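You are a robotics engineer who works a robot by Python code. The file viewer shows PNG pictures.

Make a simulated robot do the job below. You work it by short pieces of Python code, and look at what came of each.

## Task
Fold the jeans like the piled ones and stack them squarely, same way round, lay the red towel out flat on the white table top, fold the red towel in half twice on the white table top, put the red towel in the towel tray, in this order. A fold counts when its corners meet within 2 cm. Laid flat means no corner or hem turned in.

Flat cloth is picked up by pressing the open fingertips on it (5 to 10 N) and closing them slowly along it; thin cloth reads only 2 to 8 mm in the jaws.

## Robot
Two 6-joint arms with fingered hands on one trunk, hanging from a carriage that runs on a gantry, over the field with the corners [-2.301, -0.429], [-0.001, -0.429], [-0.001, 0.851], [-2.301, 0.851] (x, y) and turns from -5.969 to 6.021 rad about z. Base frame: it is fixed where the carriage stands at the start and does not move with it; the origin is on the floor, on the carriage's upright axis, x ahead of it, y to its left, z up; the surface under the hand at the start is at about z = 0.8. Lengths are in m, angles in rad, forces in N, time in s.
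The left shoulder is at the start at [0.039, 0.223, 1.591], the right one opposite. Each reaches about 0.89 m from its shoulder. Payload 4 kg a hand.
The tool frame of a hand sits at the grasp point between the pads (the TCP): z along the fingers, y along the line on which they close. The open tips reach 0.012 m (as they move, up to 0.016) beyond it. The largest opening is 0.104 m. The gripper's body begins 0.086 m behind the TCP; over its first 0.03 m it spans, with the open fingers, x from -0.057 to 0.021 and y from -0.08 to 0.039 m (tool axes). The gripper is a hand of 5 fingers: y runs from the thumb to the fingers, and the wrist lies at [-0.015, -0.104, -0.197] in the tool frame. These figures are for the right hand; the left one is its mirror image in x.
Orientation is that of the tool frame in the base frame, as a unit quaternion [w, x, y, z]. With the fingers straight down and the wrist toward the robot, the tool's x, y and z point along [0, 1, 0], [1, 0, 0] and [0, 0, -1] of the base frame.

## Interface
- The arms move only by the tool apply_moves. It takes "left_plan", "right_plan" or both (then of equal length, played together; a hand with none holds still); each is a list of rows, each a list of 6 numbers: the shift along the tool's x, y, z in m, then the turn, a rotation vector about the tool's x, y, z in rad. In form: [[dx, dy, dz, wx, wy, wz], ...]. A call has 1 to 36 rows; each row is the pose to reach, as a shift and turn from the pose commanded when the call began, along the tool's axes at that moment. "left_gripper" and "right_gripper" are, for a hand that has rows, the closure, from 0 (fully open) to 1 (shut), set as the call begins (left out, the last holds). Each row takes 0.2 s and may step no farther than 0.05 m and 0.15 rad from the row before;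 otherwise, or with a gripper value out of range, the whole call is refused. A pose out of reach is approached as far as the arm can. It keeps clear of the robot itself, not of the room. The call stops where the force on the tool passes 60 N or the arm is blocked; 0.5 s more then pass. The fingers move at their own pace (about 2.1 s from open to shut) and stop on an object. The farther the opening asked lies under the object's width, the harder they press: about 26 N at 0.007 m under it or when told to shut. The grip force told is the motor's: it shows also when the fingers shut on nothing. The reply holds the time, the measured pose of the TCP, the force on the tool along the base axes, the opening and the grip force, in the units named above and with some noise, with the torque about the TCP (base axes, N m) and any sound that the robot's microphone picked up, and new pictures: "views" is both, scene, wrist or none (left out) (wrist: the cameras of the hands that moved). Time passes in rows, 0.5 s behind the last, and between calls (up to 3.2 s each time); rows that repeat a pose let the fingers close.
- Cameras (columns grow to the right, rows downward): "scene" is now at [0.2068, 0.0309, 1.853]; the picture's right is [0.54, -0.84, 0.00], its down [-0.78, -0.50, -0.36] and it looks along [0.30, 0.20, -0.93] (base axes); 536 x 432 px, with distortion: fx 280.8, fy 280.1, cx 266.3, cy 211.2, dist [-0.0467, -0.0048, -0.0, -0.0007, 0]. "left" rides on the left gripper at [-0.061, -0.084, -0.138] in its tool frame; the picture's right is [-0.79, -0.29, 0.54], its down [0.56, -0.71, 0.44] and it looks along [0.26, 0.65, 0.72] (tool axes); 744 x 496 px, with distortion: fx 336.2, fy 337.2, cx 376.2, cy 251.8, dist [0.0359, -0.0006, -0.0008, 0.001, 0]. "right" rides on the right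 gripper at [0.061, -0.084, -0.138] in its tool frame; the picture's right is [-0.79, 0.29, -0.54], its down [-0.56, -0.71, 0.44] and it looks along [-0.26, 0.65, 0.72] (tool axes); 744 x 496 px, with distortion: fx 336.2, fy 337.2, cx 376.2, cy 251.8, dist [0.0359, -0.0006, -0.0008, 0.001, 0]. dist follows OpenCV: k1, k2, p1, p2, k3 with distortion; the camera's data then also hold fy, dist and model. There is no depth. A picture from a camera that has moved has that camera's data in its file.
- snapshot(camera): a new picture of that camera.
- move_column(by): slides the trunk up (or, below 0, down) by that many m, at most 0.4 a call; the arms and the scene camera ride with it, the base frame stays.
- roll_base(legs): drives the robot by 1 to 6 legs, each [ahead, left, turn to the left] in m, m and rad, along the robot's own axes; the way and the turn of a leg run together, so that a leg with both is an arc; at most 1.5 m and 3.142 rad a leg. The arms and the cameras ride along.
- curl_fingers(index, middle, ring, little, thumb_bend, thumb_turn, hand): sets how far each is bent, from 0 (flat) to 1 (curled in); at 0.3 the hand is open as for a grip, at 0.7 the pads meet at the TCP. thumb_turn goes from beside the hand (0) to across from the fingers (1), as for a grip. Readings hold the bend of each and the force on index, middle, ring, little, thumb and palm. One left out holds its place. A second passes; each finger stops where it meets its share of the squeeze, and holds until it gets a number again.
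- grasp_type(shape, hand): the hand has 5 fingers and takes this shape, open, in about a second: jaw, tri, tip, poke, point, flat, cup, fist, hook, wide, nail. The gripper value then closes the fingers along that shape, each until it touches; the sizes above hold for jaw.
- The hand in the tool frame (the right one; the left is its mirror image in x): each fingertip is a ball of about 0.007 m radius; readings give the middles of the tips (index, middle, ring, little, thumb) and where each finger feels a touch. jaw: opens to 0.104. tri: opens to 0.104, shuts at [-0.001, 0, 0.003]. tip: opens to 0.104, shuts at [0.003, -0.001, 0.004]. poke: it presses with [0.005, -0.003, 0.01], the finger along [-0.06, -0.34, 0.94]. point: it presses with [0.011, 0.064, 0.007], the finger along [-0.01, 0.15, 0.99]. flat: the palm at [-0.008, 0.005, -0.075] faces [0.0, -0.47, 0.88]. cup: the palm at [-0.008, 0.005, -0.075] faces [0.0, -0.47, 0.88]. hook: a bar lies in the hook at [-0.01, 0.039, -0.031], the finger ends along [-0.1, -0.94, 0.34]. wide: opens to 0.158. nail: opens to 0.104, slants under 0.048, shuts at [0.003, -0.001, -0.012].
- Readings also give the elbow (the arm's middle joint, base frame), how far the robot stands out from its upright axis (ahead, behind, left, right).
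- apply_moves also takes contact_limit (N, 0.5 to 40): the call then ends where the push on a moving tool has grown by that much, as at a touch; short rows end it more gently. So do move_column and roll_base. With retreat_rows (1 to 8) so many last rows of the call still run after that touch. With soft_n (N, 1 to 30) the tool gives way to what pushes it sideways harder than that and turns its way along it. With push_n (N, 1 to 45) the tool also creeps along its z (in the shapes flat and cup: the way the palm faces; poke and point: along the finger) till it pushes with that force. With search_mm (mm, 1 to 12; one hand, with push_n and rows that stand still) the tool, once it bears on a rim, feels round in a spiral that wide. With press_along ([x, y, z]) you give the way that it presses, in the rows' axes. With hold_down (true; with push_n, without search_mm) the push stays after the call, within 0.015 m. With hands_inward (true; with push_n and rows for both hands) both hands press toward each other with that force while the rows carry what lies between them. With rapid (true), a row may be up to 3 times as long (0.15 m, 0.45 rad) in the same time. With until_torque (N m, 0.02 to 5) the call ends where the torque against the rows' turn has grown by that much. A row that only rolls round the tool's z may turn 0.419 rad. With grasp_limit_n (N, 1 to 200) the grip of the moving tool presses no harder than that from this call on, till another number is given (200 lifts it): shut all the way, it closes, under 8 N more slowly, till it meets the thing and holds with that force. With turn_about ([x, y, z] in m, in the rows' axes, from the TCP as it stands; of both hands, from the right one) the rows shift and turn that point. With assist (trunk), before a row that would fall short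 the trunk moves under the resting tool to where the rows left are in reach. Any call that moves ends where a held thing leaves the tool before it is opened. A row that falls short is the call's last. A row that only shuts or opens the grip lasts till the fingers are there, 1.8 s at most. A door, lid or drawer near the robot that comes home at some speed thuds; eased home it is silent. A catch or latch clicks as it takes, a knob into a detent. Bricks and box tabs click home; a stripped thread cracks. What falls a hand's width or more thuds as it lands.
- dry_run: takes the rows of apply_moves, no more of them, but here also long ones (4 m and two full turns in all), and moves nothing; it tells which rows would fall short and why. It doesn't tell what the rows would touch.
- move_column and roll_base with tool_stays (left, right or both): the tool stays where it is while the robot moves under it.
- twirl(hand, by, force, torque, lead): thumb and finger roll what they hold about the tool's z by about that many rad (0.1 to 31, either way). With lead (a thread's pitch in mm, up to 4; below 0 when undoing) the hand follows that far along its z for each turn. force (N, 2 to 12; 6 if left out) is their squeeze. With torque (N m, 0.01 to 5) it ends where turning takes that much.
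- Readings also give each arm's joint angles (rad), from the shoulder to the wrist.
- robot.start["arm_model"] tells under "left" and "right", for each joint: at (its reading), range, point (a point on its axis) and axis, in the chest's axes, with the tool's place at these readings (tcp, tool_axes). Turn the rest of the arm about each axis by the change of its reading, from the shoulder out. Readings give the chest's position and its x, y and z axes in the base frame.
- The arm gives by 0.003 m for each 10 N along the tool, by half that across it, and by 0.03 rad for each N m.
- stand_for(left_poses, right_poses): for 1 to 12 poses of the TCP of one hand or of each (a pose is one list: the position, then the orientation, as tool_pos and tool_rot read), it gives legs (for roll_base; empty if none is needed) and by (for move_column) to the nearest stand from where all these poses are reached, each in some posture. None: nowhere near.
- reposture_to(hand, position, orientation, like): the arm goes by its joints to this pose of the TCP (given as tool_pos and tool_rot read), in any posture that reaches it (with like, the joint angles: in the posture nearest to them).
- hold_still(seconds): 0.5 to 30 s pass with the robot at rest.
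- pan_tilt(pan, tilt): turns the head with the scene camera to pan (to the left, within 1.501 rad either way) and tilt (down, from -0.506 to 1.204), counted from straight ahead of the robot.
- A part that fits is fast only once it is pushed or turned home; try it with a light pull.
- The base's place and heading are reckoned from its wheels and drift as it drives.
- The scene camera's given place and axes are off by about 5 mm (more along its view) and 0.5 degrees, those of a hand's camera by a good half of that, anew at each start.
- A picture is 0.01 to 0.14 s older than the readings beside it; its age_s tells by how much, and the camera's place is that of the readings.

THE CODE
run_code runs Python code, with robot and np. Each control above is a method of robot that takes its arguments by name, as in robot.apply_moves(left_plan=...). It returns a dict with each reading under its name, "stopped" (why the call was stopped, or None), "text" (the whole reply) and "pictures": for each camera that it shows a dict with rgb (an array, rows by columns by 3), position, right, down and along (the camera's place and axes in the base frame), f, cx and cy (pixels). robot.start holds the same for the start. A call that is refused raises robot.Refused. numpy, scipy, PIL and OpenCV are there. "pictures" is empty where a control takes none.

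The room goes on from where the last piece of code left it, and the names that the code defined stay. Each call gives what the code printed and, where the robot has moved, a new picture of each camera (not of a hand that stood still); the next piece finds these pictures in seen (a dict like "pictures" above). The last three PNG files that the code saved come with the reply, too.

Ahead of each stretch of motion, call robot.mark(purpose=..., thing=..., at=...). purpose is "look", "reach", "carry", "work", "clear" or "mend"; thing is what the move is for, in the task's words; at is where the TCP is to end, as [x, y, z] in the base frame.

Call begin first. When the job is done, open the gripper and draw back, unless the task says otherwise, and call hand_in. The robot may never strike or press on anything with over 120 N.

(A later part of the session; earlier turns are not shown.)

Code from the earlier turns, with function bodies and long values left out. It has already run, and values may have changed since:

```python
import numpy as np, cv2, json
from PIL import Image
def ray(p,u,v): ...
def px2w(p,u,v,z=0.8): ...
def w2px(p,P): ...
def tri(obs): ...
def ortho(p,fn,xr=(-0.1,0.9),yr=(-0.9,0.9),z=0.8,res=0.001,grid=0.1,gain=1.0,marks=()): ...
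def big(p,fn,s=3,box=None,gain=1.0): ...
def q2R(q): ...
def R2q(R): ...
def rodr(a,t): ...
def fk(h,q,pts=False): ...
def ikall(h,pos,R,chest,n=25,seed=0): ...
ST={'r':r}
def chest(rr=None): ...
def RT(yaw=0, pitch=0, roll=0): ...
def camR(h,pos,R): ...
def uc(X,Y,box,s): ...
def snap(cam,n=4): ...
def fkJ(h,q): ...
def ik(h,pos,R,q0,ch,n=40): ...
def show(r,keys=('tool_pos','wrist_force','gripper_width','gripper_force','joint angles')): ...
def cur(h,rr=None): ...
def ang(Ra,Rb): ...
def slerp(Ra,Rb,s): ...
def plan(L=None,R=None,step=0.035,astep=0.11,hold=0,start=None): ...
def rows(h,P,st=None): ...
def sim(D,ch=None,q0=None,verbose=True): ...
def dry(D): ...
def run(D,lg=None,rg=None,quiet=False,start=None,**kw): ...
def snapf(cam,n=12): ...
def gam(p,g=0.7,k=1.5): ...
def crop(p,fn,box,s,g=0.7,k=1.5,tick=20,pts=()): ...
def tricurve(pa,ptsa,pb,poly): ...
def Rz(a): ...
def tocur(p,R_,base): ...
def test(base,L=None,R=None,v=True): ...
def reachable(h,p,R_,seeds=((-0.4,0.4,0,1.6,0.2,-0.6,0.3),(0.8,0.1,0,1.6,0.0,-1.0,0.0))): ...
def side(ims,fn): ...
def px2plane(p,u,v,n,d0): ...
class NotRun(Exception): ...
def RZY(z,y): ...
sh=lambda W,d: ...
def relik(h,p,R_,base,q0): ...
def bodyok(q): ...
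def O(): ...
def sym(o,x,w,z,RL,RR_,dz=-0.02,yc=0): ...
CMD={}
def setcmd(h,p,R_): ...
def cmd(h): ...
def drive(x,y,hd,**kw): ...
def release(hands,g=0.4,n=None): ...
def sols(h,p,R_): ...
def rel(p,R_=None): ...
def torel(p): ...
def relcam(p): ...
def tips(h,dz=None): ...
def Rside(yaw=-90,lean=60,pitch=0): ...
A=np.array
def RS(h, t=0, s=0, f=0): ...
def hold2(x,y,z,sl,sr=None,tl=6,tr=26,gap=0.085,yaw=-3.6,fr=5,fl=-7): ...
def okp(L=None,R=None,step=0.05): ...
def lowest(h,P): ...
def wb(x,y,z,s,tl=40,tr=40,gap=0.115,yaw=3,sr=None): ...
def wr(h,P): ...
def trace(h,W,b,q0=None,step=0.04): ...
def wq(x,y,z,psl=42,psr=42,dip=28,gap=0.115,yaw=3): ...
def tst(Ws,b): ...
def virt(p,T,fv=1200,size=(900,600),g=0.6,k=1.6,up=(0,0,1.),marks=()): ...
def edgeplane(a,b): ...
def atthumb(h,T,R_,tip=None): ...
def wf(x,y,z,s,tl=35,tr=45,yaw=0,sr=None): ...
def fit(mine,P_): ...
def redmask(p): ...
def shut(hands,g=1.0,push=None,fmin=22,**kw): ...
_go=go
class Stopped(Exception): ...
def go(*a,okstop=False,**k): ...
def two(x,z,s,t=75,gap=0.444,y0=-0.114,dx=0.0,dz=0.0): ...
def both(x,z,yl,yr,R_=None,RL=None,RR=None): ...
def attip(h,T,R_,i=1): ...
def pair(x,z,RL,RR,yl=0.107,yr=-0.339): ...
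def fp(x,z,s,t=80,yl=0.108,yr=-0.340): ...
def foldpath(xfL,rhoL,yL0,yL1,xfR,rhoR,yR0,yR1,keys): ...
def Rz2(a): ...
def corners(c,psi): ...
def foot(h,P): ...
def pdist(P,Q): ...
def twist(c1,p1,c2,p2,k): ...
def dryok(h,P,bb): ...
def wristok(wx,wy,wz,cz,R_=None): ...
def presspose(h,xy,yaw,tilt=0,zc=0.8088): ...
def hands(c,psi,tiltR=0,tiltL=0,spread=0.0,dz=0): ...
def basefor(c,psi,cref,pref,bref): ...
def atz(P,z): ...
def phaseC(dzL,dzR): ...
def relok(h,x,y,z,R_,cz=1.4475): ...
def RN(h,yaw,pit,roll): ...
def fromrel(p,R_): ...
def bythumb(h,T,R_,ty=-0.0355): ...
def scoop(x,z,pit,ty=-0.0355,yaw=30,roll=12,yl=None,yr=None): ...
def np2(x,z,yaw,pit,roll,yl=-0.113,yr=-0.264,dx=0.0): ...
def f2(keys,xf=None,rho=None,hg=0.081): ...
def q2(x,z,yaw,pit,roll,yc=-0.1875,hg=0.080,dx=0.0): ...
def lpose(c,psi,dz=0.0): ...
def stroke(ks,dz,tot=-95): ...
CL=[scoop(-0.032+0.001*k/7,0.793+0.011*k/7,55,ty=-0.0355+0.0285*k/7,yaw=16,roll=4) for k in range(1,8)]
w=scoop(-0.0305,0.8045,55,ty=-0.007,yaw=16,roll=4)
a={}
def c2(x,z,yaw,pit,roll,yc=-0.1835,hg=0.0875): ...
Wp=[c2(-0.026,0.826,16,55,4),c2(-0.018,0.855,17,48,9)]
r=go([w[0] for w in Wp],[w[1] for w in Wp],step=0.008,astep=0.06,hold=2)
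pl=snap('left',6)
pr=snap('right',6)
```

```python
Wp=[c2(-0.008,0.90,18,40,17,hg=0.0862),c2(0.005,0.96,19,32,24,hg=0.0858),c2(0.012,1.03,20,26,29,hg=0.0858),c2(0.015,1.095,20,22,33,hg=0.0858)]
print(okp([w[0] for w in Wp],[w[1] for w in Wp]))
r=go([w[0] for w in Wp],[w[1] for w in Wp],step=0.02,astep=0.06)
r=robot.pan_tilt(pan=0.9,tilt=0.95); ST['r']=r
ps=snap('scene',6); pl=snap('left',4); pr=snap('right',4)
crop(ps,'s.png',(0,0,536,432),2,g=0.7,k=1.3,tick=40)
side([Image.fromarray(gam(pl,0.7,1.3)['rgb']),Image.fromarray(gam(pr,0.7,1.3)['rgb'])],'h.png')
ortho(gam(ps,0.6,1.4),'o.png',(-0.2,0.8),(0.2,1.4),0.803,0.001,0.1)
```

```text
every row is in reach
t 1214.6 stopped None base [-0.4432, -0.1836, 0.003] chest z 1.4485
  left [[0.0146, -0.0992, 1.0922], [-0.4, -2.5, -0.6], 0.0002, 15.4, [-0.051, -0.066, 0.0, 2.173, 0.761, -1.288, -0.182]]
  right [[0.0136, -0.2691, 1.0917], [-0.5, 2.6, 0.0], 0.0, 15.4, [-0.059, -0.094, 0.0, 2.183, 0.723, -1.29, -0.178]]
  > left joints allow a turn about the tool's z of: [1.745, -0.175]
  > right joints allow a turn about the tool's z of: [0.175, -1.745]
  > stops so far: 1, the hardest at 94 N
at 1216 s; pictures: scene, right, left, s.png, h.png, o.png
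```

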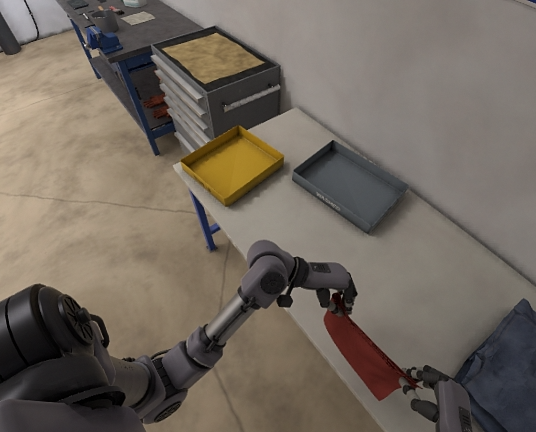

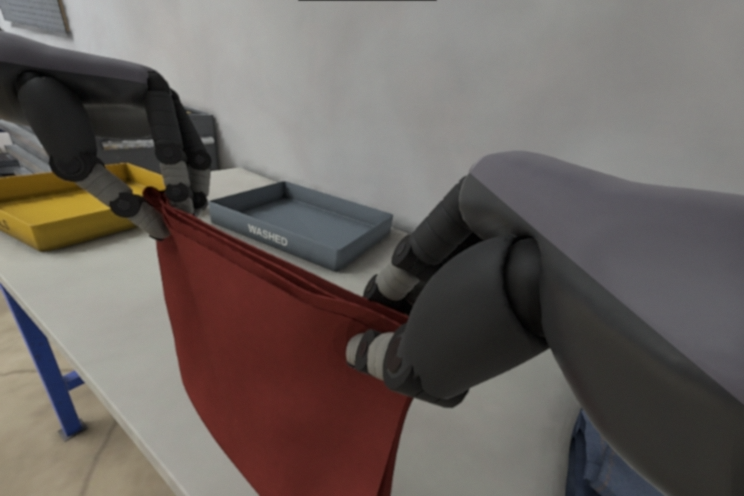

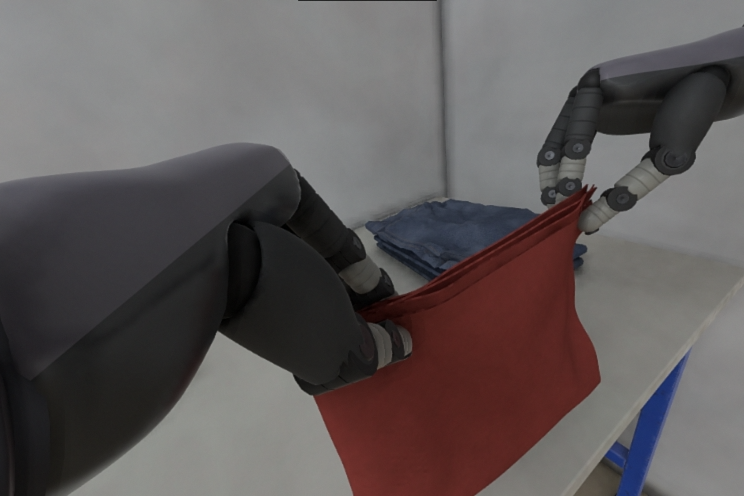

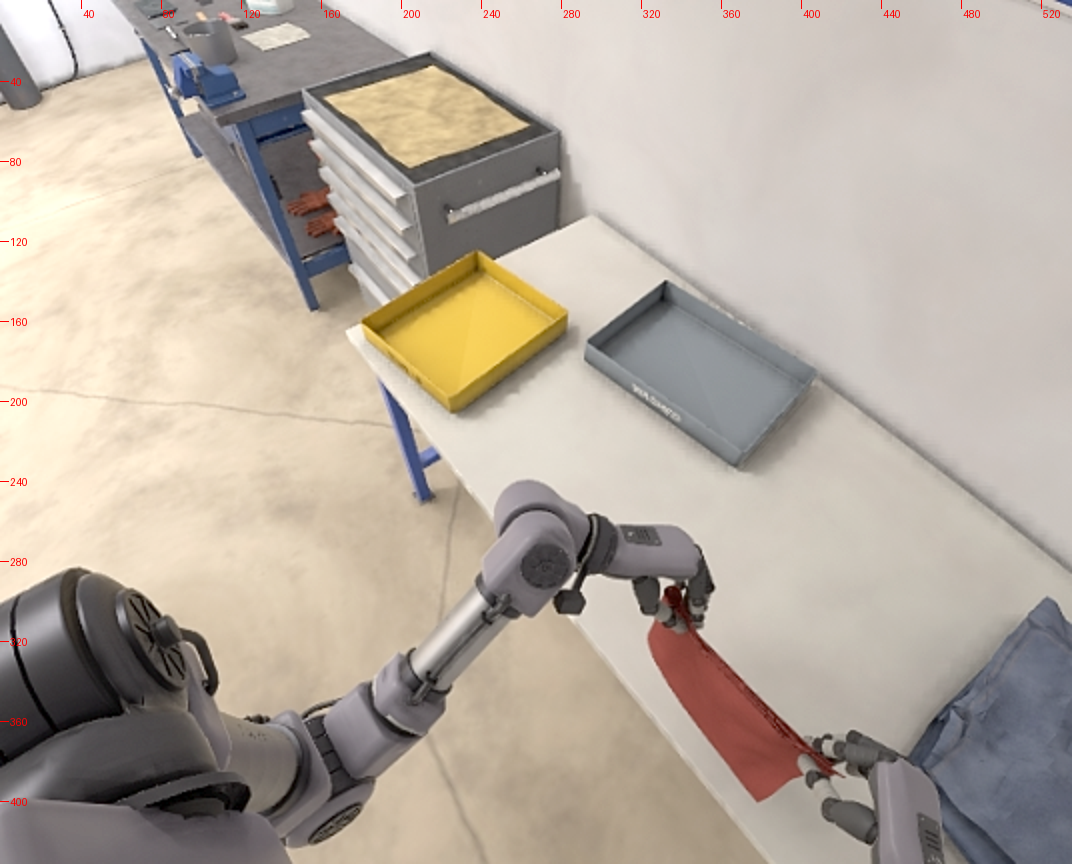

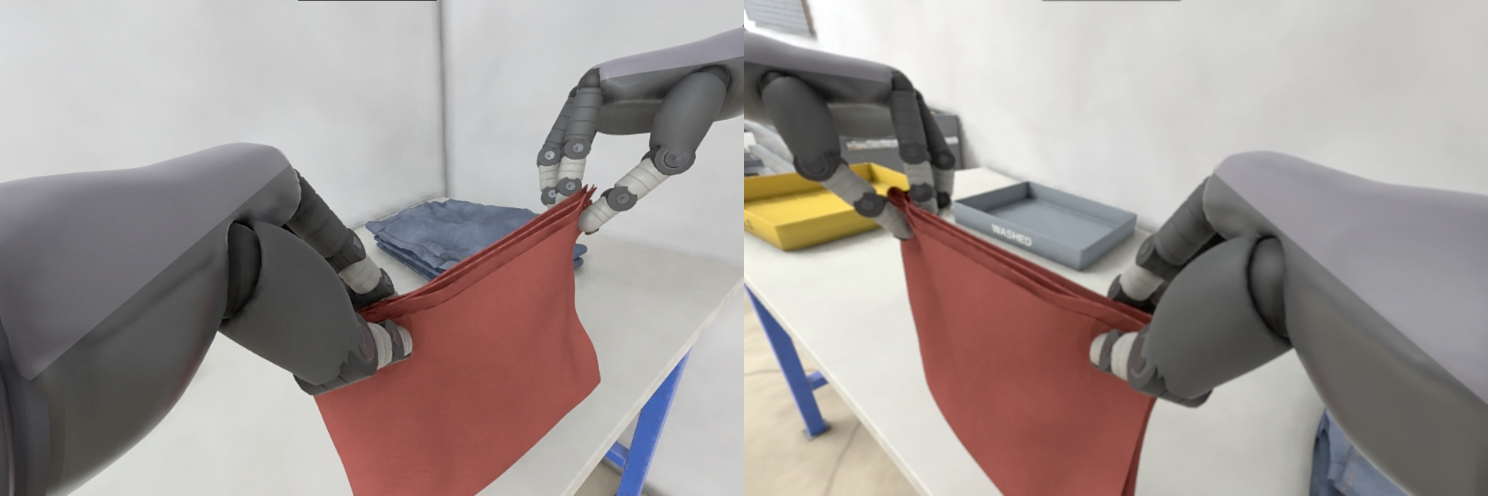

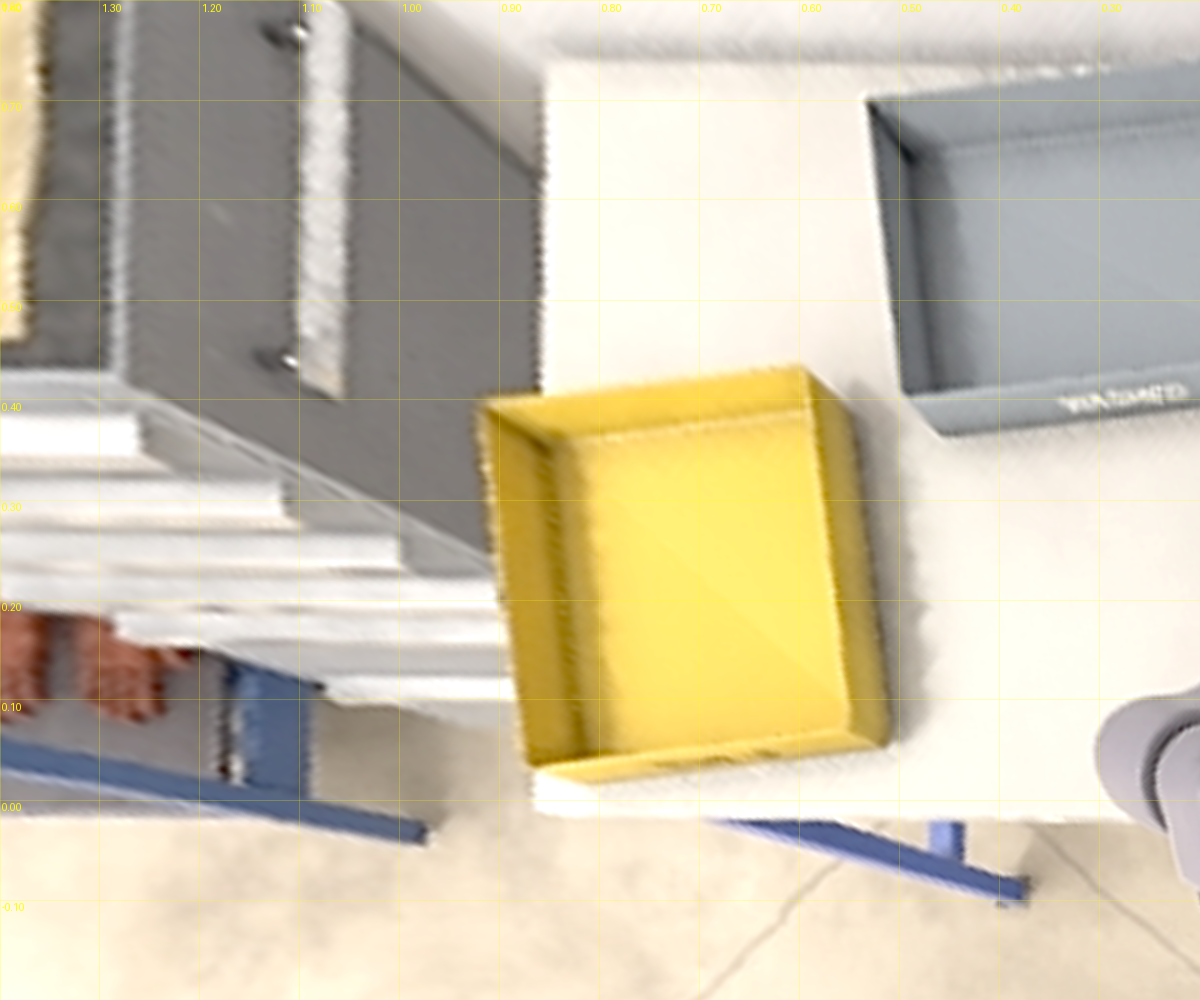

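```python
import inspect, time
print(ST['r']['text'])
p=snap('scene',1) if False else robot.snapshot(camera='scene')
print(p.keys())
```

```text
t: 1216.2
left_tool_pos: [0.0144, -0.0991, 1.0918]
left_tool_rot: [0.307, 0.804, 0.494, -0.125]
left_wrist_force: [-0.5, -2.9, -0.5]
left_wrist_torque: [0.03, -0.02, 0.02]
left_gripper_width: 0.0002
left_gripper_force: 15.4
left_shape: jaw
left_bend: [0.71, 0.72, 0.71, 0.72, 0.63, 1.0]
left_finger forces: [0.0, 0.0, 0.0, 0.0, 0.0, 0.1]
left_fingertips: [[-0.0051, 0.0006, 0.0033], [0.0096, -0.0017, 0.0025], [0.0268, -0.0003, 0.0013], [0.0435, 0.0017, -0.0115], [-0.0003, -0.0163, 0.0028]]
left_joint angles: [-0.052, -0.065, 0.0, 2.173, 0.764, -1.286, -0.185]
left_elbow: [-0.391, 0.013, 1.1022]
right_tool_pos: [0.0159, -0.2686, 1.0909]
right_tool_rot: [-0.123, 0.5, 0.801, 0.305]
right_wrist_force: [-0.1, 2.1, -0.7]
right_wrist_torque: [0.0, 0.01, -0.05]
right_gripper_width: 0.0
right_gripper_force: 15.1
right_shape: jaw
right_bend: [0.71, 0.72, 0.72, 0.72, 0.64, 1.0]
right_finger forces: [0.1, 0.1, 0.0, 0.1, 0.0, 0.1]
right_fingertips: [[0.0062, 0.0022, 0.0037], [-0.0096, -0.0003, 0.0041], [-0.026, 0.0004, 0.0008], [-0.0426, 0.0012, -0.0121], [0.0006, -0.0155, 0.0027]]
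right_joint angles: [-0.059, -0.094, 0.0, 2.18, 0.726, -1.288, -0.183]
right_elbow: [-0.3934, -0.3745, 1.1048]
trunk travel left (down, up): [-0.621, 0.179]
robot x, y, heading: [-0.4432, -0.1835, 0.003]
stands out: [0.503, 0.094, 0.308, 0.304]
chest position: [-0.4426, -0.1864, 1.4485]
chest axes: [[1.0, 0.0056, 0.0], [-0.0056, 1.0, 0.0], [0.0, 0.0, 1.0]]
head pan, tilt: [0.901, 0.951]
stops so far: 1, the hardest at 94 N
dict_keys(['stopped', 'text', 'taken', 'pictures'])
at 1216 s; pictures: none, as the robot has not moved
```

```python
p=snap('scene',4)
from PIL import Image
g=gam(p,0.7,1.3)
print(type(g))
im=g['rgb'] if isinstance(g,dict) else g
Image.fromarray(np.asarray(im).astype(np.uint8)).resize((1072,864),Image.LANCZOS).save('s.png')
ortho(gam(p,0.6,1.5),'o.png',xr=(-0.2,0.7),yr=(0.0,1.2),z=0.805,res=0.001,grid=0.1)
print(p['position'],p['along'])
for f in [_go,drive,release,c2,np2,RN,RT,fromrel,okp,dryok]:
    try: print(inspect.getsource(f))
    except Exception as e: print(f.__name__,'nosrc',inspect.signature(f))
```

```text
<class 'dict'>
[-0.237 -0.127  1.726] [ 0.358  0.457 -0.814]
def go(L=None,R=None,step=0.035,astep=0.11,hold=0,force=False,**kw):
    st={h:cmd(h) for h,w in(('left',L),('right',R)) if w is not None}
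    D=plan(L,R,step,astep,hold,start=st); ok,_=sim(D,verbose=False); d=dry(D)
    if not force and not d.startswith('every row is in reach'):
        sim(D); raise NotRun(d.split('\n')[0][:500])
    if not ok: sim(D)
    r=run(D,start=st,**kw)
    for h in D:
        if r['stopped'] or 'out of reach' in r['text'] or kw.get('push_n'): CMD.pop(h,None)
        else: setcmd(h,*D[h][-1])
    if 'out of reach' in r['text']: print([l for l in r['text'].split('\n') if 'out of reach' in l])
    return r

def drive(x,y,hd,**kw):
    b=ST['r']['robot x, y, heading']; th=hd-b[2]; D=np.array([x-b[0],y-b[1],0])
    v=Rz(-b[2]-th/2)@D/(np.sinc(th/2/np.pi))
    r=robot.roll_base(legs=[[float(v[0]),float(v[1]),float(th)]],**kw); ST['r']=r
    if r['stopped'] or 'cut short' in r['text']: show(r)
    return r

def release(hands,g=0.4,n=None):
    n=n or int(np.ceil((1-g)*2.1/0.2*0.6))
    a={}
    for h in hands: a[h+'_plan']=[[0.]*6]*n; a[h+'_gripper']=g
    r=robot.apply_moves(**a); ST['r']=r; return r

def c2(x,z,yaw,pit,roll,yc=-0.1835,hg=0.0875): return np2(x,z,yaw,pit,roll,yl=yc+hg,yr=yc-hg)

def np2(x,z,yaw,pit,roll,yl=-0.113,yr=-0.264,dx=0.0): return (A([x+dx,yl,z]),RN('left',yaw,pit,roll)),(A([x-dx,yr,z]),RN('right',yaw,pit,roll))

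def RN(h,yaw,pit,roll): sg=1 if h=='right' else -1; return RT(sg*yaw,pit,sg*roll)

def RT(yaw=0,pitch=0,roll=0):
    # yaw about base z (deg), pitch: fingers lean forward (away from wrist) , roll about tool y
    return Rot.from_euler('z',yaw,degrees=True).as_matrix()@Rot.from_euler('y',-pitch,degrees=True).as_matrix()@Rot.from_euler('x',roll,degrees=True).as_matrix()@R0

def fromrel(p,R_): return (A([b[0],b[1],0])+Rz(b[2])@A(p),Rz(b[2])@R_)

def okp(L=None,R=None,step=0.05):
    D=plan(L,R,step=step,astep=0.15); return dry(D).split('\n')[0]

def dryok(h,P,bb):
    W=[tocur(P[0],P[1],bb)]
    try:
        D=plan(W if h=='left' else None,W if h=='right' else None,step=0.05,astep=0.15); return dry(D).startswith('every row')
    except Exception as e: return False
at 1216 s; pictures: s.png, o.png
```

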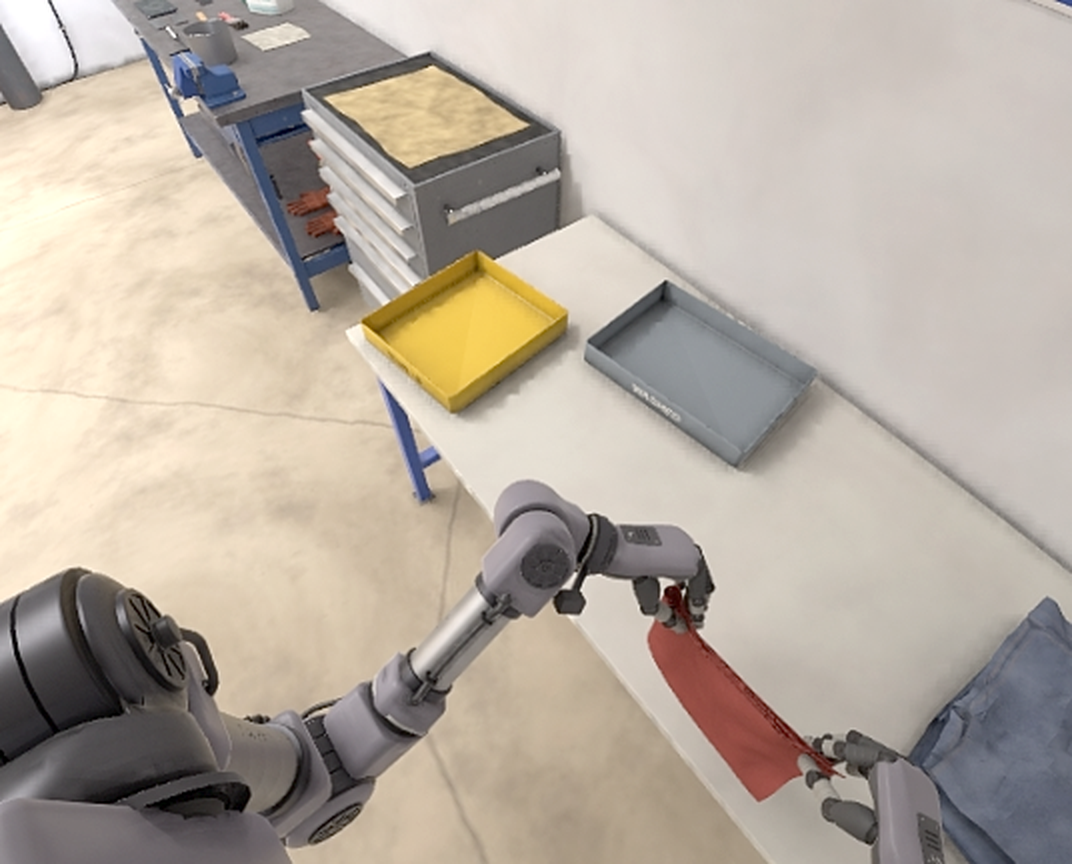

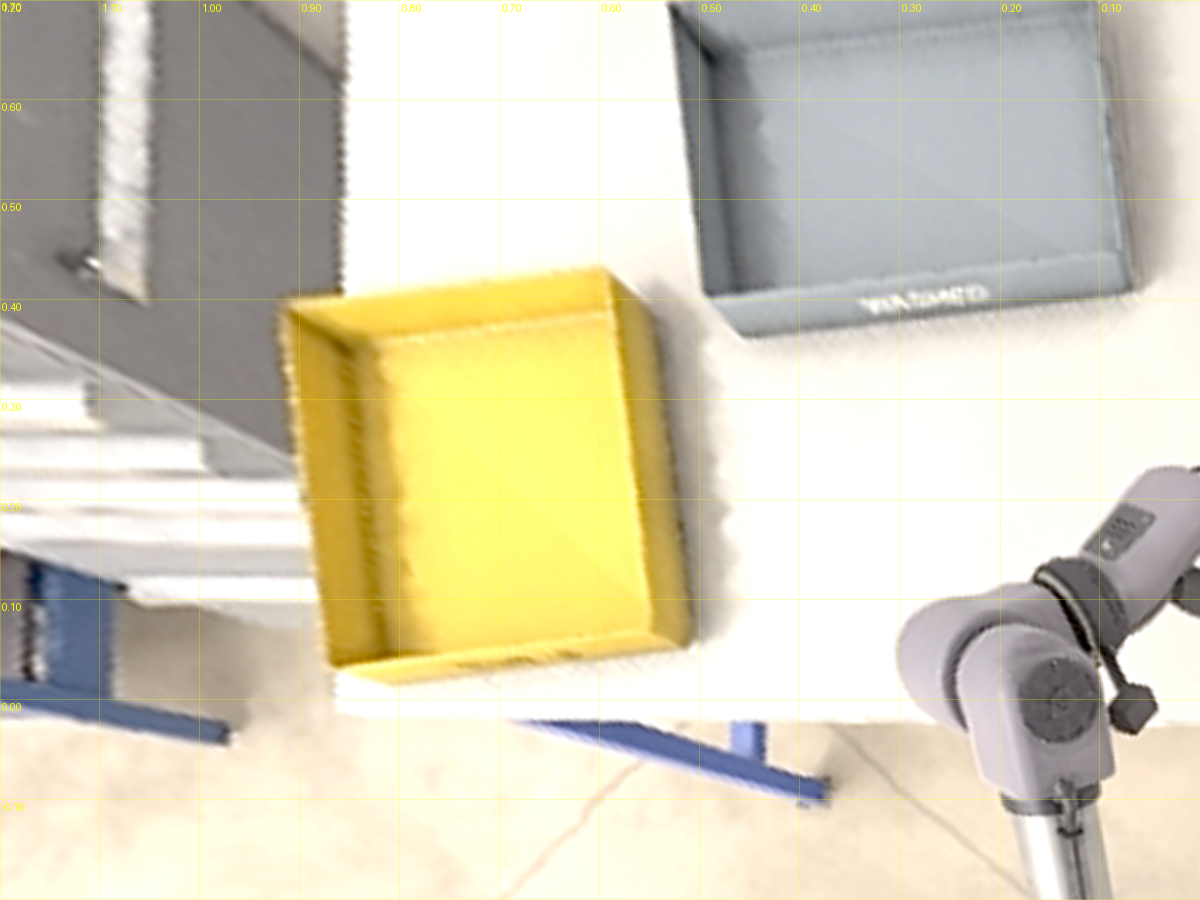

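```python
robot.mark(purpose='carry',thing='red towel',at=[0.17,0.67,1.09])
r=robot.pan_tilt(pan=0.0,tilt=1.2); ST['r']=r
r=drive(-0.287,0.623,0.105); CMD.clear()
show(r)
b=ST['r']['robot x, y, heading']; print(b)
p=snap('scene',4)
Image.fromarray(np.asarray(gam(p,0.7,1.3)['rgb']).astype(np.uint8)).resize((1072,864),Image.LANCZOS).save('s.png')
ortho(gam(p,0.7,1.2),'o.png',xr=(-0.1,0.6),yr=(0.35,1.0),z=0.805,res=0.0007,grid=0.05)
```

```text
t 1223.1 stopped None base [-0.2846, 0.6235, 0.099] chest z 1.4463
  left [[0.1604, 0.7579, 1.0911], [-0.1, -1.8, 0.1], 0.0002, 6.7, [-0.052, -0.065, 0.0, 2.173, 0.766, -1.285, -0.185]]
  right [[0.1771, 0.5871, 1.0925], [0.4, 2.5, 0.4], 0.0, 7.0, [-0.059, -0.093, 0.0, 2.18, 0.728, -1.288, -0.182]]
  > stops so far: 1, the hardest at 94 N
[-0.2846, 0.6235, 0.099]
at 1223 s; pictures: scene, right, left, s.png, o.png
```

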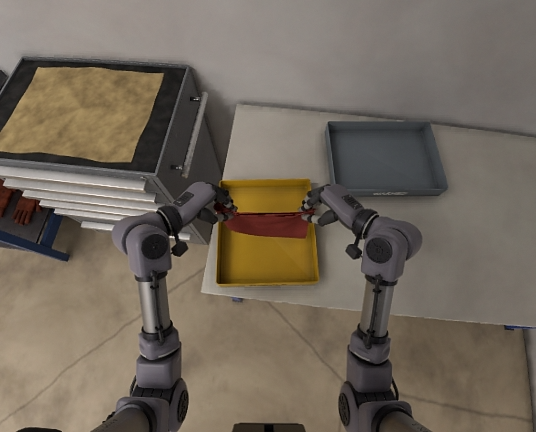

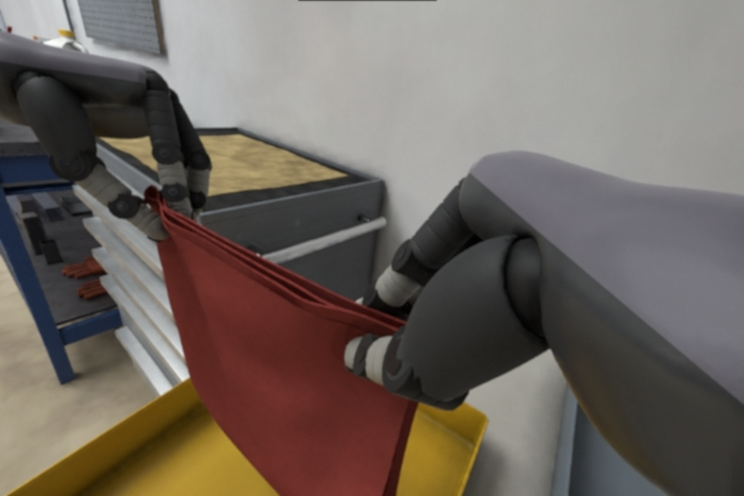

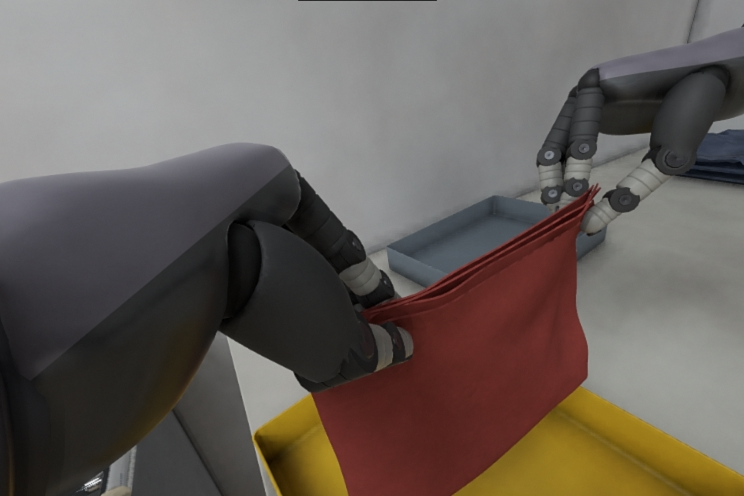

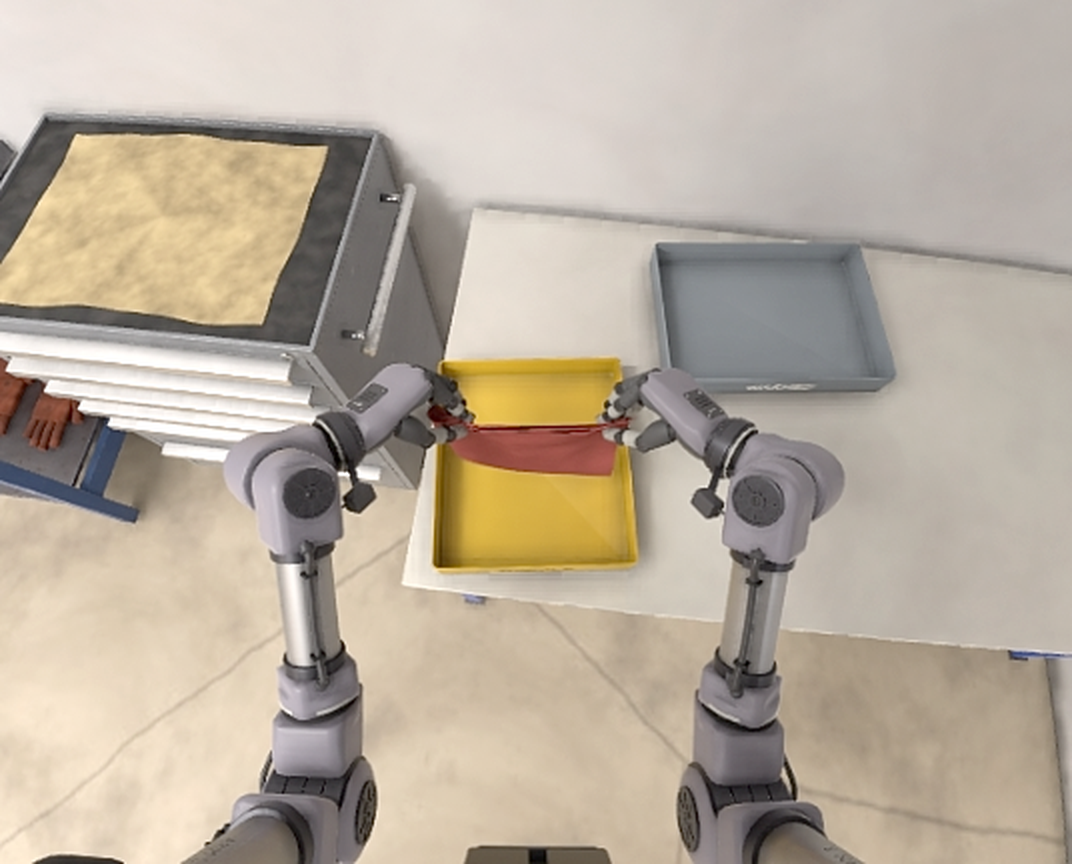

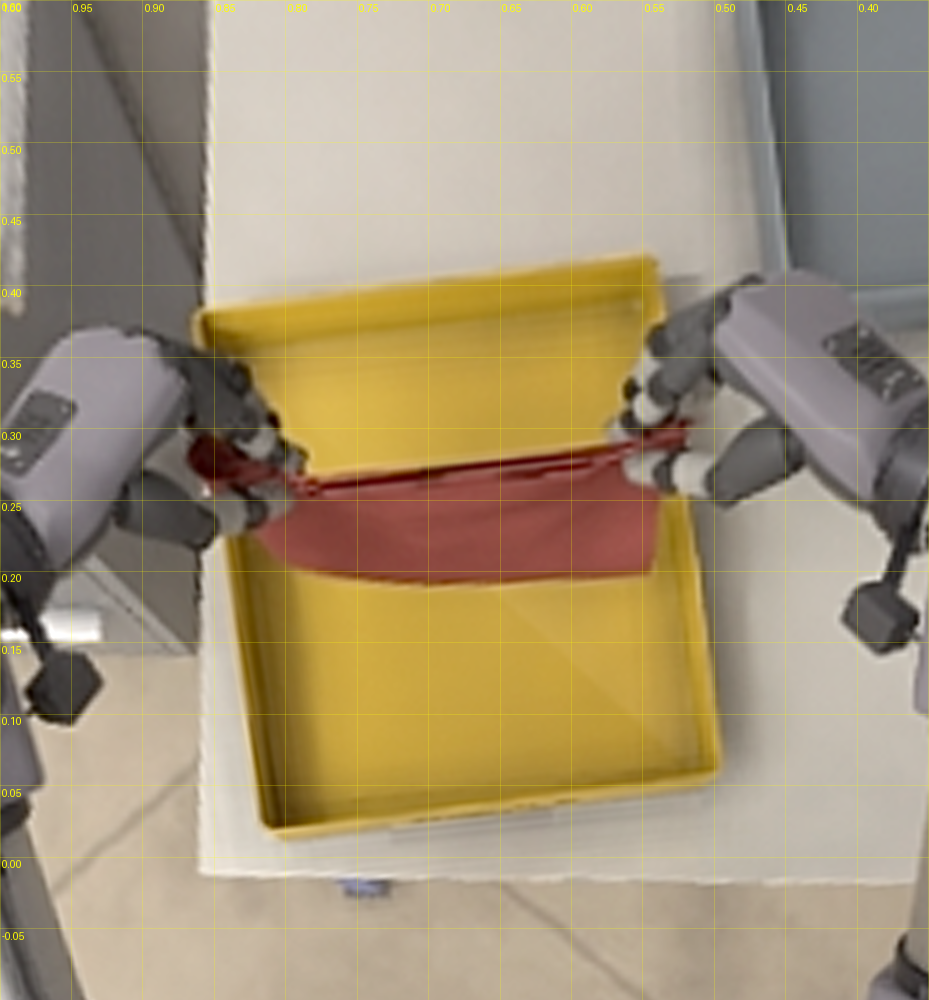

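```python
print(ST['r']['text'])
ps=snap('scene',6); pl=snap('left',4); pr=snap('right',4)
crop(ps,'c.png',(200,165,335,300),8)
crop(pl,'l.png',(200,150,744,496),2)
crop(pr,'r.png',(0,150,544,496),2)
```

```text
t: 1223.1
left_tool_pos: [0.1604, 0.7579, 1.0911]
left_tool_rot: [0.313, 0.779, 0.533, -0.11]
left_wrist_force: [-0.1, -1.8, 0.1]
left_wrist_torque: [-0.01, -0.03, 0.01]
left_gripper_width: 0.0002
left_gripper_force: 6.7
left_shape: jaw
left_bend: [0.7, 0.72, 0.71, 0.72, 0.64, 1.0]
left_finger forces: [0.0, 0.0, 0.1, 0.1, 0.0, 0.0]
left_fingertips: [[-0.0058, 0.0019, 0.0031], [0.0102, -0.0005, 0.0037], [0.0268, -0.0003, 0.0013], [0.0435, 0.0017, -0.0115], [-0.0005, -0.0179, 0.0028]]
left_joint angles: [-0.052, -0.065, 0.0, 2.173, 0.766, -1.285, -0.185]
left_elbow: [-0.2536, 0.8336, 1.1034]
right_tool_pos: [0.1771, 0.5871, 1.0925]
right_tool_rot: [-0.138, 0.46, 0.824, 0.3]
right_wrist_force: [0.4, 2.5, 0.4]
right_wrist_torque: [0.0, 0.01, -0.04]
right_gripper_width: 0.0
right_gripper_force: 7.0
right_shape: jaw
right_bend: [0.71, 0.72, 0.72, 0.72, 0.63, 1.0]
right_finger forces: [0.0, 0.0, 0.0, 0.0, 0.0, 0.0]
right_fingertips: [[0.0048, 0.0005, 0.002], [-0.0096, -0.0003, 0.0041], [-0.026, 0.0004, 0.0008], [-0.0426, 0.0012, -0.0121], [0.0001, -0.017, 0.0026]]
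right_joint angles: [-0.059, -0.093, 0.0, 2.18, 0.728, -1.288, -0.182]
right_elbow: [-0.2187, 0.4401, 1.103]
trunk travel left (down, up): [-0.621, 0.179]
robot x, y, heading: [-0.2846, 0.6235, 0.099]
stands out: [0.503, 0.094, 0.309, 0.304]
chest position: [-0.2857, 0.6265, 1.4463]
chest axes: [[0.9949, 0.1011, 0.0], [-0.1011, 0.9949, 0.0], [0.0, 0.0, 1.0]]
head pan, tilt: [0.0, 1.201]
stops so far: 1, the hardest at 94 N
at 1226 s; pictures: c.png, l.png, r.png
```

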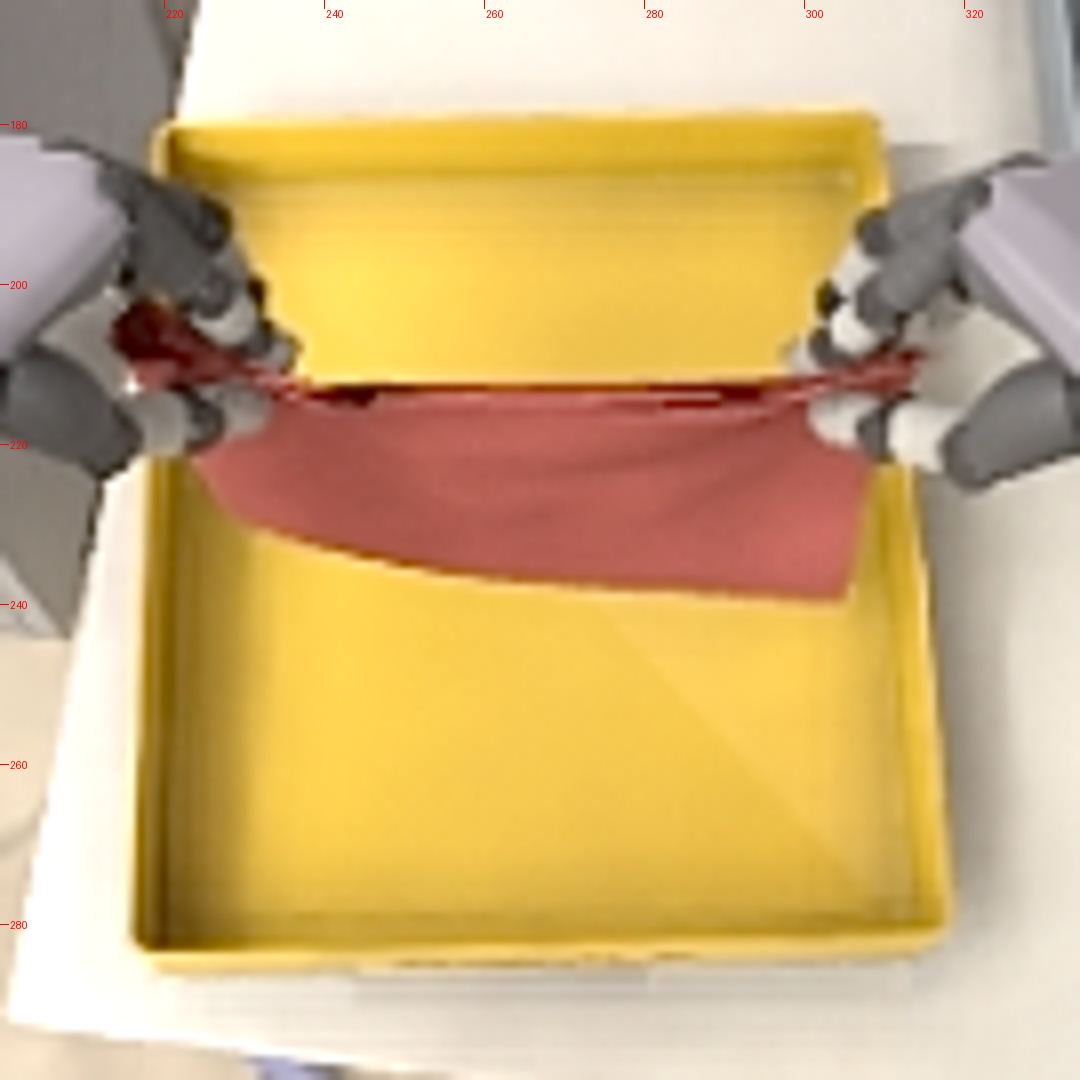

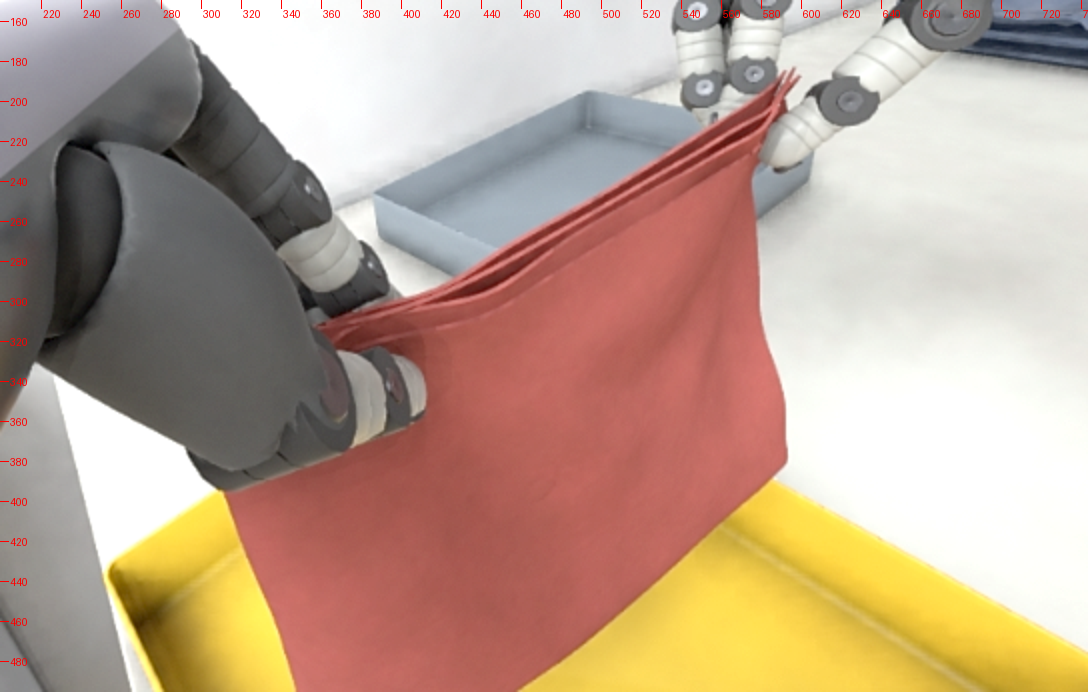

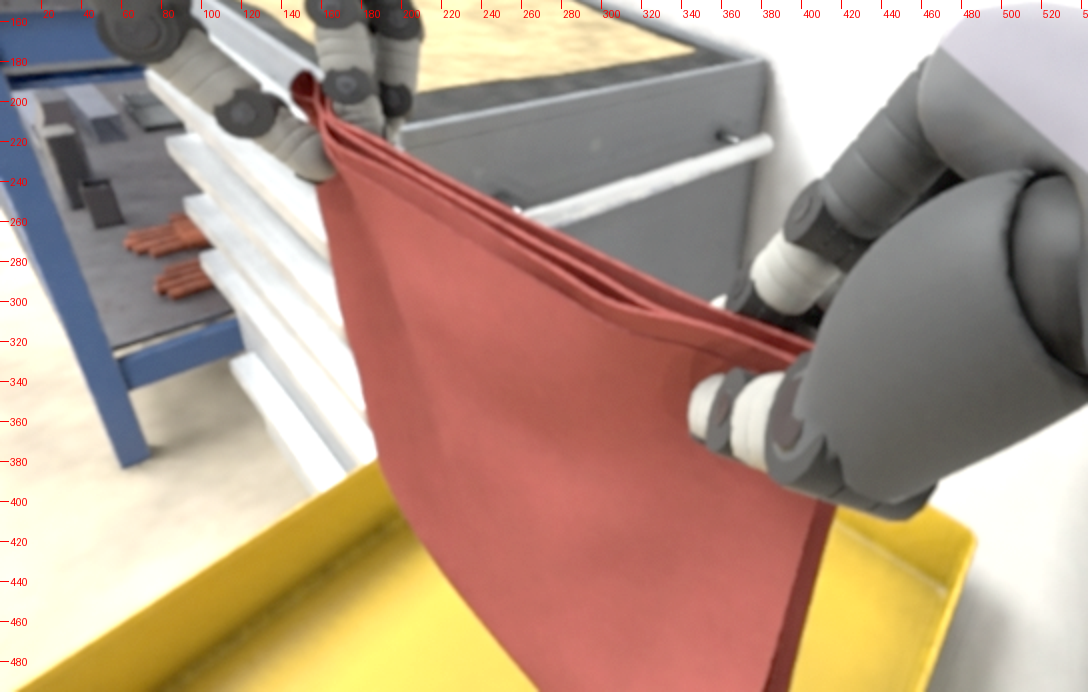

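```python
b=ST['r']['robot x, y, heading']
def rel(P): return Rz(-b[2])@(A(P)-A([b[0],b[1],0]))
def T(o):
    t=tri(o); 
    return t
for nm,o in [('FL',[(ps,219.5,180),(pl,254,432)]),('FR',[(ps,309.3,179),(pr,486,418)]),('bottomR',[(ps,305,239.5),(pl,592,381)]),('FRfloor',[(ps,305.5,187),(pr,472,446)])]:
    t=tri(o); print(nm,t)
    P=t[0] if isinstance(t,tuple) else t
    print('  rel',np.round(rel(P),4))
for z in (0.85,0.86):
  for nm,u,v in [('FL',219.5,180),('FR',309.3,179),('NL',216.7,283),('NR',318,280.3)]:
    print(z,nm,np.round(rel(px2w(ps,u,v,z)),4))
for h in ('left','right'):
    print(h,np.round(rel(cur(h)[0]),4), np.round(rel(cmd(h)[0]),4))
```

```text
FL (array([0.361, 0.853, 0.848]), [0.0012323188248450055, 0.0012323188248449665])
  rel [0.665 0.164 0.848]
FR (array([0.391, 0.549, 0.856]), [0.0018314928547408518, 0.0018314928547406616])
  rel [ 0.665 -0.141  0.856]
bottomR (array([0.155, 0.558, 0.923]), [0.002151095324519569, 0.0021510953245196074])
  rel [ 0.431 -0.109  0.923]
FRfloor (array([0.387, 0.553, 0.803]), [0.00022005073449658146, 0.0002200507344967964])
  rel [ 0.662 -0.137  0.803]
0.85 FL [0.664 0.165 0.85 ]
0.85 FR [ 0.669 -0.144  0.85 ]
0.85 NL [0.318 0.152 0.85 ]
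0.85 NR [ 0.326 -0.153  0.85 ]
0.86 FL [0.659 0.163 0.86 ]
0.86 FR [ 0.664 -0.142  0.86 ]
0.86 NL [0.316 0.15  0.86 ]
0.86 NR [ 0.325 -0.151  0.86 ]
left [0.456 0.09  1.091] [0.456 0.09  1.091]
right [ 0.456 -0.082  1.093] [ 0.456 -0.082  1.093]
at 1226 s; pictures: none, as the robot has not moved
```

```python
def handpts(opened=0):
    # right hand, tool frame: (x,y,z,r)
    P=[]
    def chain(pts,r):
        for a,c in zip(pts[:-1],pts[1:]):
            for t in np.linspace(0,1,5): P.append(list(A(a)*(1-t)+A(c)*t)+[r])
    o=opened
    chain([(-0.043-0.008*o,0.002+0.03*o,-0.012-0.003*o),(-0.047-0.004*o,0.022+0.02*o,-0.028),(-0.048,0.035+0.01*o,-0.05),(-0.047,0.02,-0.085)],0.009)
    chain([(-0.026,0.0+0.035*o,0.0),(-0.028,0.022+0.025*o,-0.018),(-0.029,0.038+0.012*o,-0.042),(-0.029,0.025,-0.085)],0.009)
    chain([(-0.01,0.0+0.035*o,0.004),(-0.01,0.022+0.025*o,-0.015)],0.008)
    chain([(0.006,0.0+0.035*o,0.004),(0.008,0.022+0.025*o,-0.015)],0.008)
    chain([(0,-0.016-0.025*o,0.003),(0,-0.035-0.02*o,-0.02),(0,-0.05-0.012*o,-0.05)],0.009)
    chain([(0,-0.05-0.012*o,-0.05),(0,-0.055,-0.1)],0.018)
    chain([(-0.045,0.02,-0.085),(-0.045,-0.03,-0.125),(-0.035,-0.07,-0.16)],0.014)
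    return A(P)
def clear(x,z,yaw,pit,roll,opened=0,hg=0.0858):
    R_=RN('right',yaw,pit,roll); H=handpts(opened); W=A([x,-hg,z])+H[:,:3]@R_.T; r=H[:,3]
    fl=(W[:,2]-r).min()-0.803
    d=np.hypot(W[:,1]+0.1505,np.maximum(W[:,2]-0.853,0))-r
    inside=(W[:,1]>-0.1505)|(W[:,2]>0.853); d=np.where(inside,d,-np.abs(d+r)-r)
    dn=np.hypot(W[:,0]-0.324,np.maximum(W[:,2]-0.853,0))-r
    return np.round([fl,d.min(),dn.min()],3)
def P2(x,z,yaw,pit,roll,hg=0.0858):
    yc=0.0+0.011*(x-0.322)/0.343-0.001
    L,R=c2(x,z,yaw,pit,roll,yc=yc,hg=hg)
    return fromrel(*L),fromrel(*R)
for o in [(20,22,33),(20,25,26),(20,25,20),(20,25,14),(15,25,20),(15,30,20),(20,32,20),(20,35,14),(25,30,14)]:
    s=''
    for z in (0.83,0.84,0.85):
        s+=f' z{z}: {clear(0.43,z,*o)} {clear(0.41,z,*o,opened=1)[:2]}'
    L,R=P2(0.43,0.835,*o)
    print(o,s,okp([L],[R])[:40])
print('left bottom',np.round(rel(px2w(ps,229,229,0.92)),3),'mid',np.round(rel(px2w(ps,265,237,0.915)),3))
```

```text
(20, 22, 33)  z0.83: [ 0.005 -0.006  0.036] [ 0.   -0.01] z0.84: [0.015 0.001 0.039] [ 0.01  -0.004] z0.85: [0.025 0.007 0.042] [0.02  0.001] every row is in reach
(20, 25, 26)  z0.83: [ 0.008 -0.002  0.03 ] [-0.002 -0.006] z0.84: [0.018 0.004 0.034] [ 0.008 -0.001] z0.85: [0.028 0.01  0.038] [0.018 0.004] every row is in reach
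(20, 25, 20)  z0.83: [0.009 0.004 0.028] [-0.002  0.   ] z0.84: [0.019 0.009 0.032] [0.008 0.005] z0.85: [0.029 0.013 0.036] [0.018 0.008] every row is in reach
(20, 25, 14)  z0.83: [0.009 0.01  0.026] [-0.002  0.006] z0.84: [0.019 0.012 0.03 ] [0.008 0.01 ] z0.85: [0.029 0.014 0.034] [0.018 0.013] every row is in reach
(15, 25, 20)  z0.83: [0.009 0.006 0.024] [-0.002  0.006] z0.84: [0.019 0.009 0.029] [0.008 0.01 ] z0.85: [0.029 0.011 0.033] [0.018 0.013] every row is in reach
(15, 30, 20)  z0.83: [0.008 0.004 0.018] [-0.005  0.002] z0.84: [0.018 0.009 0.023] [0.005 0.006] z0.85: [0.028 0.011 0.028] [0.015 0.011] every row is in reach
(20, 32, 20)  z0.83: [ 0.007 -0.003  0.019] [-0.006 -0.006] z0.84: [0.017 0.003 0.024] [ 0.004 -0.001] z0.85: [0.027 0.009 0.029] [0.014 0.004] every row is in reach
(20, 35, 14)  z0.83: [0.006 0.002 0.012] [-0.008 -0.001] z0.84: [0.016 0.007 0.019] [0.002 0.003] z0.85: [0.026 0.012 0.024] [0.012 0.007] every row is in reach
(25, 30, 14)  z0.83: [0.007 0.001 0.024] [-0.005 -0.002] z0.84: [0.017 0.006 0.028] [0.005 0.001] z0.85: [0.027 0.011 0.033] [0.015 0.004] every row is in reach
left bottom [0.466 0.113 0.92 ] mid [0.443 0.007 0.915]
at 1226 s; pictures: scene
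```

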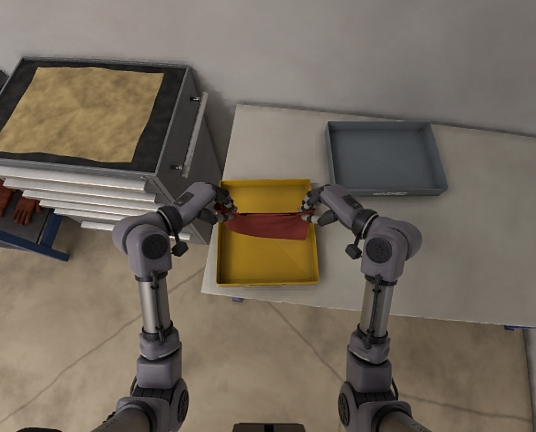

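```python
path=[(0.50,1.085,20,22,33),(0.56,1.062,20,22,32),(0.605,1.032,19,22,31),(0.624,1.003,19,23,30),(0.620,0.985,19,23,29),(0.603,0.972,18,23,28),(0.58,0.958,18,24,27),(0.553,0.938,17,24,26)]
W=[P2(*q) for q in path]
L=[w[0] for w in W]; R=[w[1] for w in W]
print(okp(L,R))
fin=P2(0.435,0.837,15,26,18); print(okp(L+[fin[0]],R+[fin[1]]))
robot.mark(purpose='carry',thing='red towel',at=[float(v) for v in (fin[0][0]+fin[1][0])/2])
r=go(L,R,step=0.02,astep=0.06); show(r)
ps=snap('scene',4); crop(ps,'c.png',(200,165,335,300),8)
```

```text
every row is in reach
every row is in reach
t 1229.5 stopped None base [-0.2846, 0.6236, 0.099] chest z 1.4463
  left [[0.2572, 0.7692, 0.9382], [0.3, -0.1, -0.9], 0.0002, 6.8, [0.124, -0.073, 0.0, 1.511, 0.833, -0.826, -0.583]]
  right [[0.2734, 0.6007, 0.936], [0.0, 0.5, 0.1], 0.0004, 6.8, [0.122, -0.093, 0.0, 1.506, 0.81, -0.819, -0.578]]
  > left joints allow a turn about the tool's z of: [2.443, -0.349]
  > right joints allow a turn about the tool's z of: [0.175, -2.443]
  > stops so far: 1, the hardest at 94 N
t 1229.5 stopped None base [-0.2846, 0.6236, 0.099] chest z 1.4463
  left [[0.2572, 0.7692, 0.9382], [0.3, -0.1, -0.9], 0.0002, 6.8, [0.124, -0.073, 0.0, 1.511, 0.833, -0.826, -0.583]]
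  right [[0.2734, 0.6007, 0.936], [0.0, 0.5, 0.1], 0.0004, 6.8, [0.122, -0.093, 0.0, 1.506, 0.81, -0.819, -0.578]]
  > left joints allow a turn about the tool's z of: [2.443, -0.349]
  > right joints allow a turn about the tool's z of: [0.175, -2.443]
  > stops so far: 1, the hardest at 94 N
at 1230 s; pictures: scene, right, left, c.png
```

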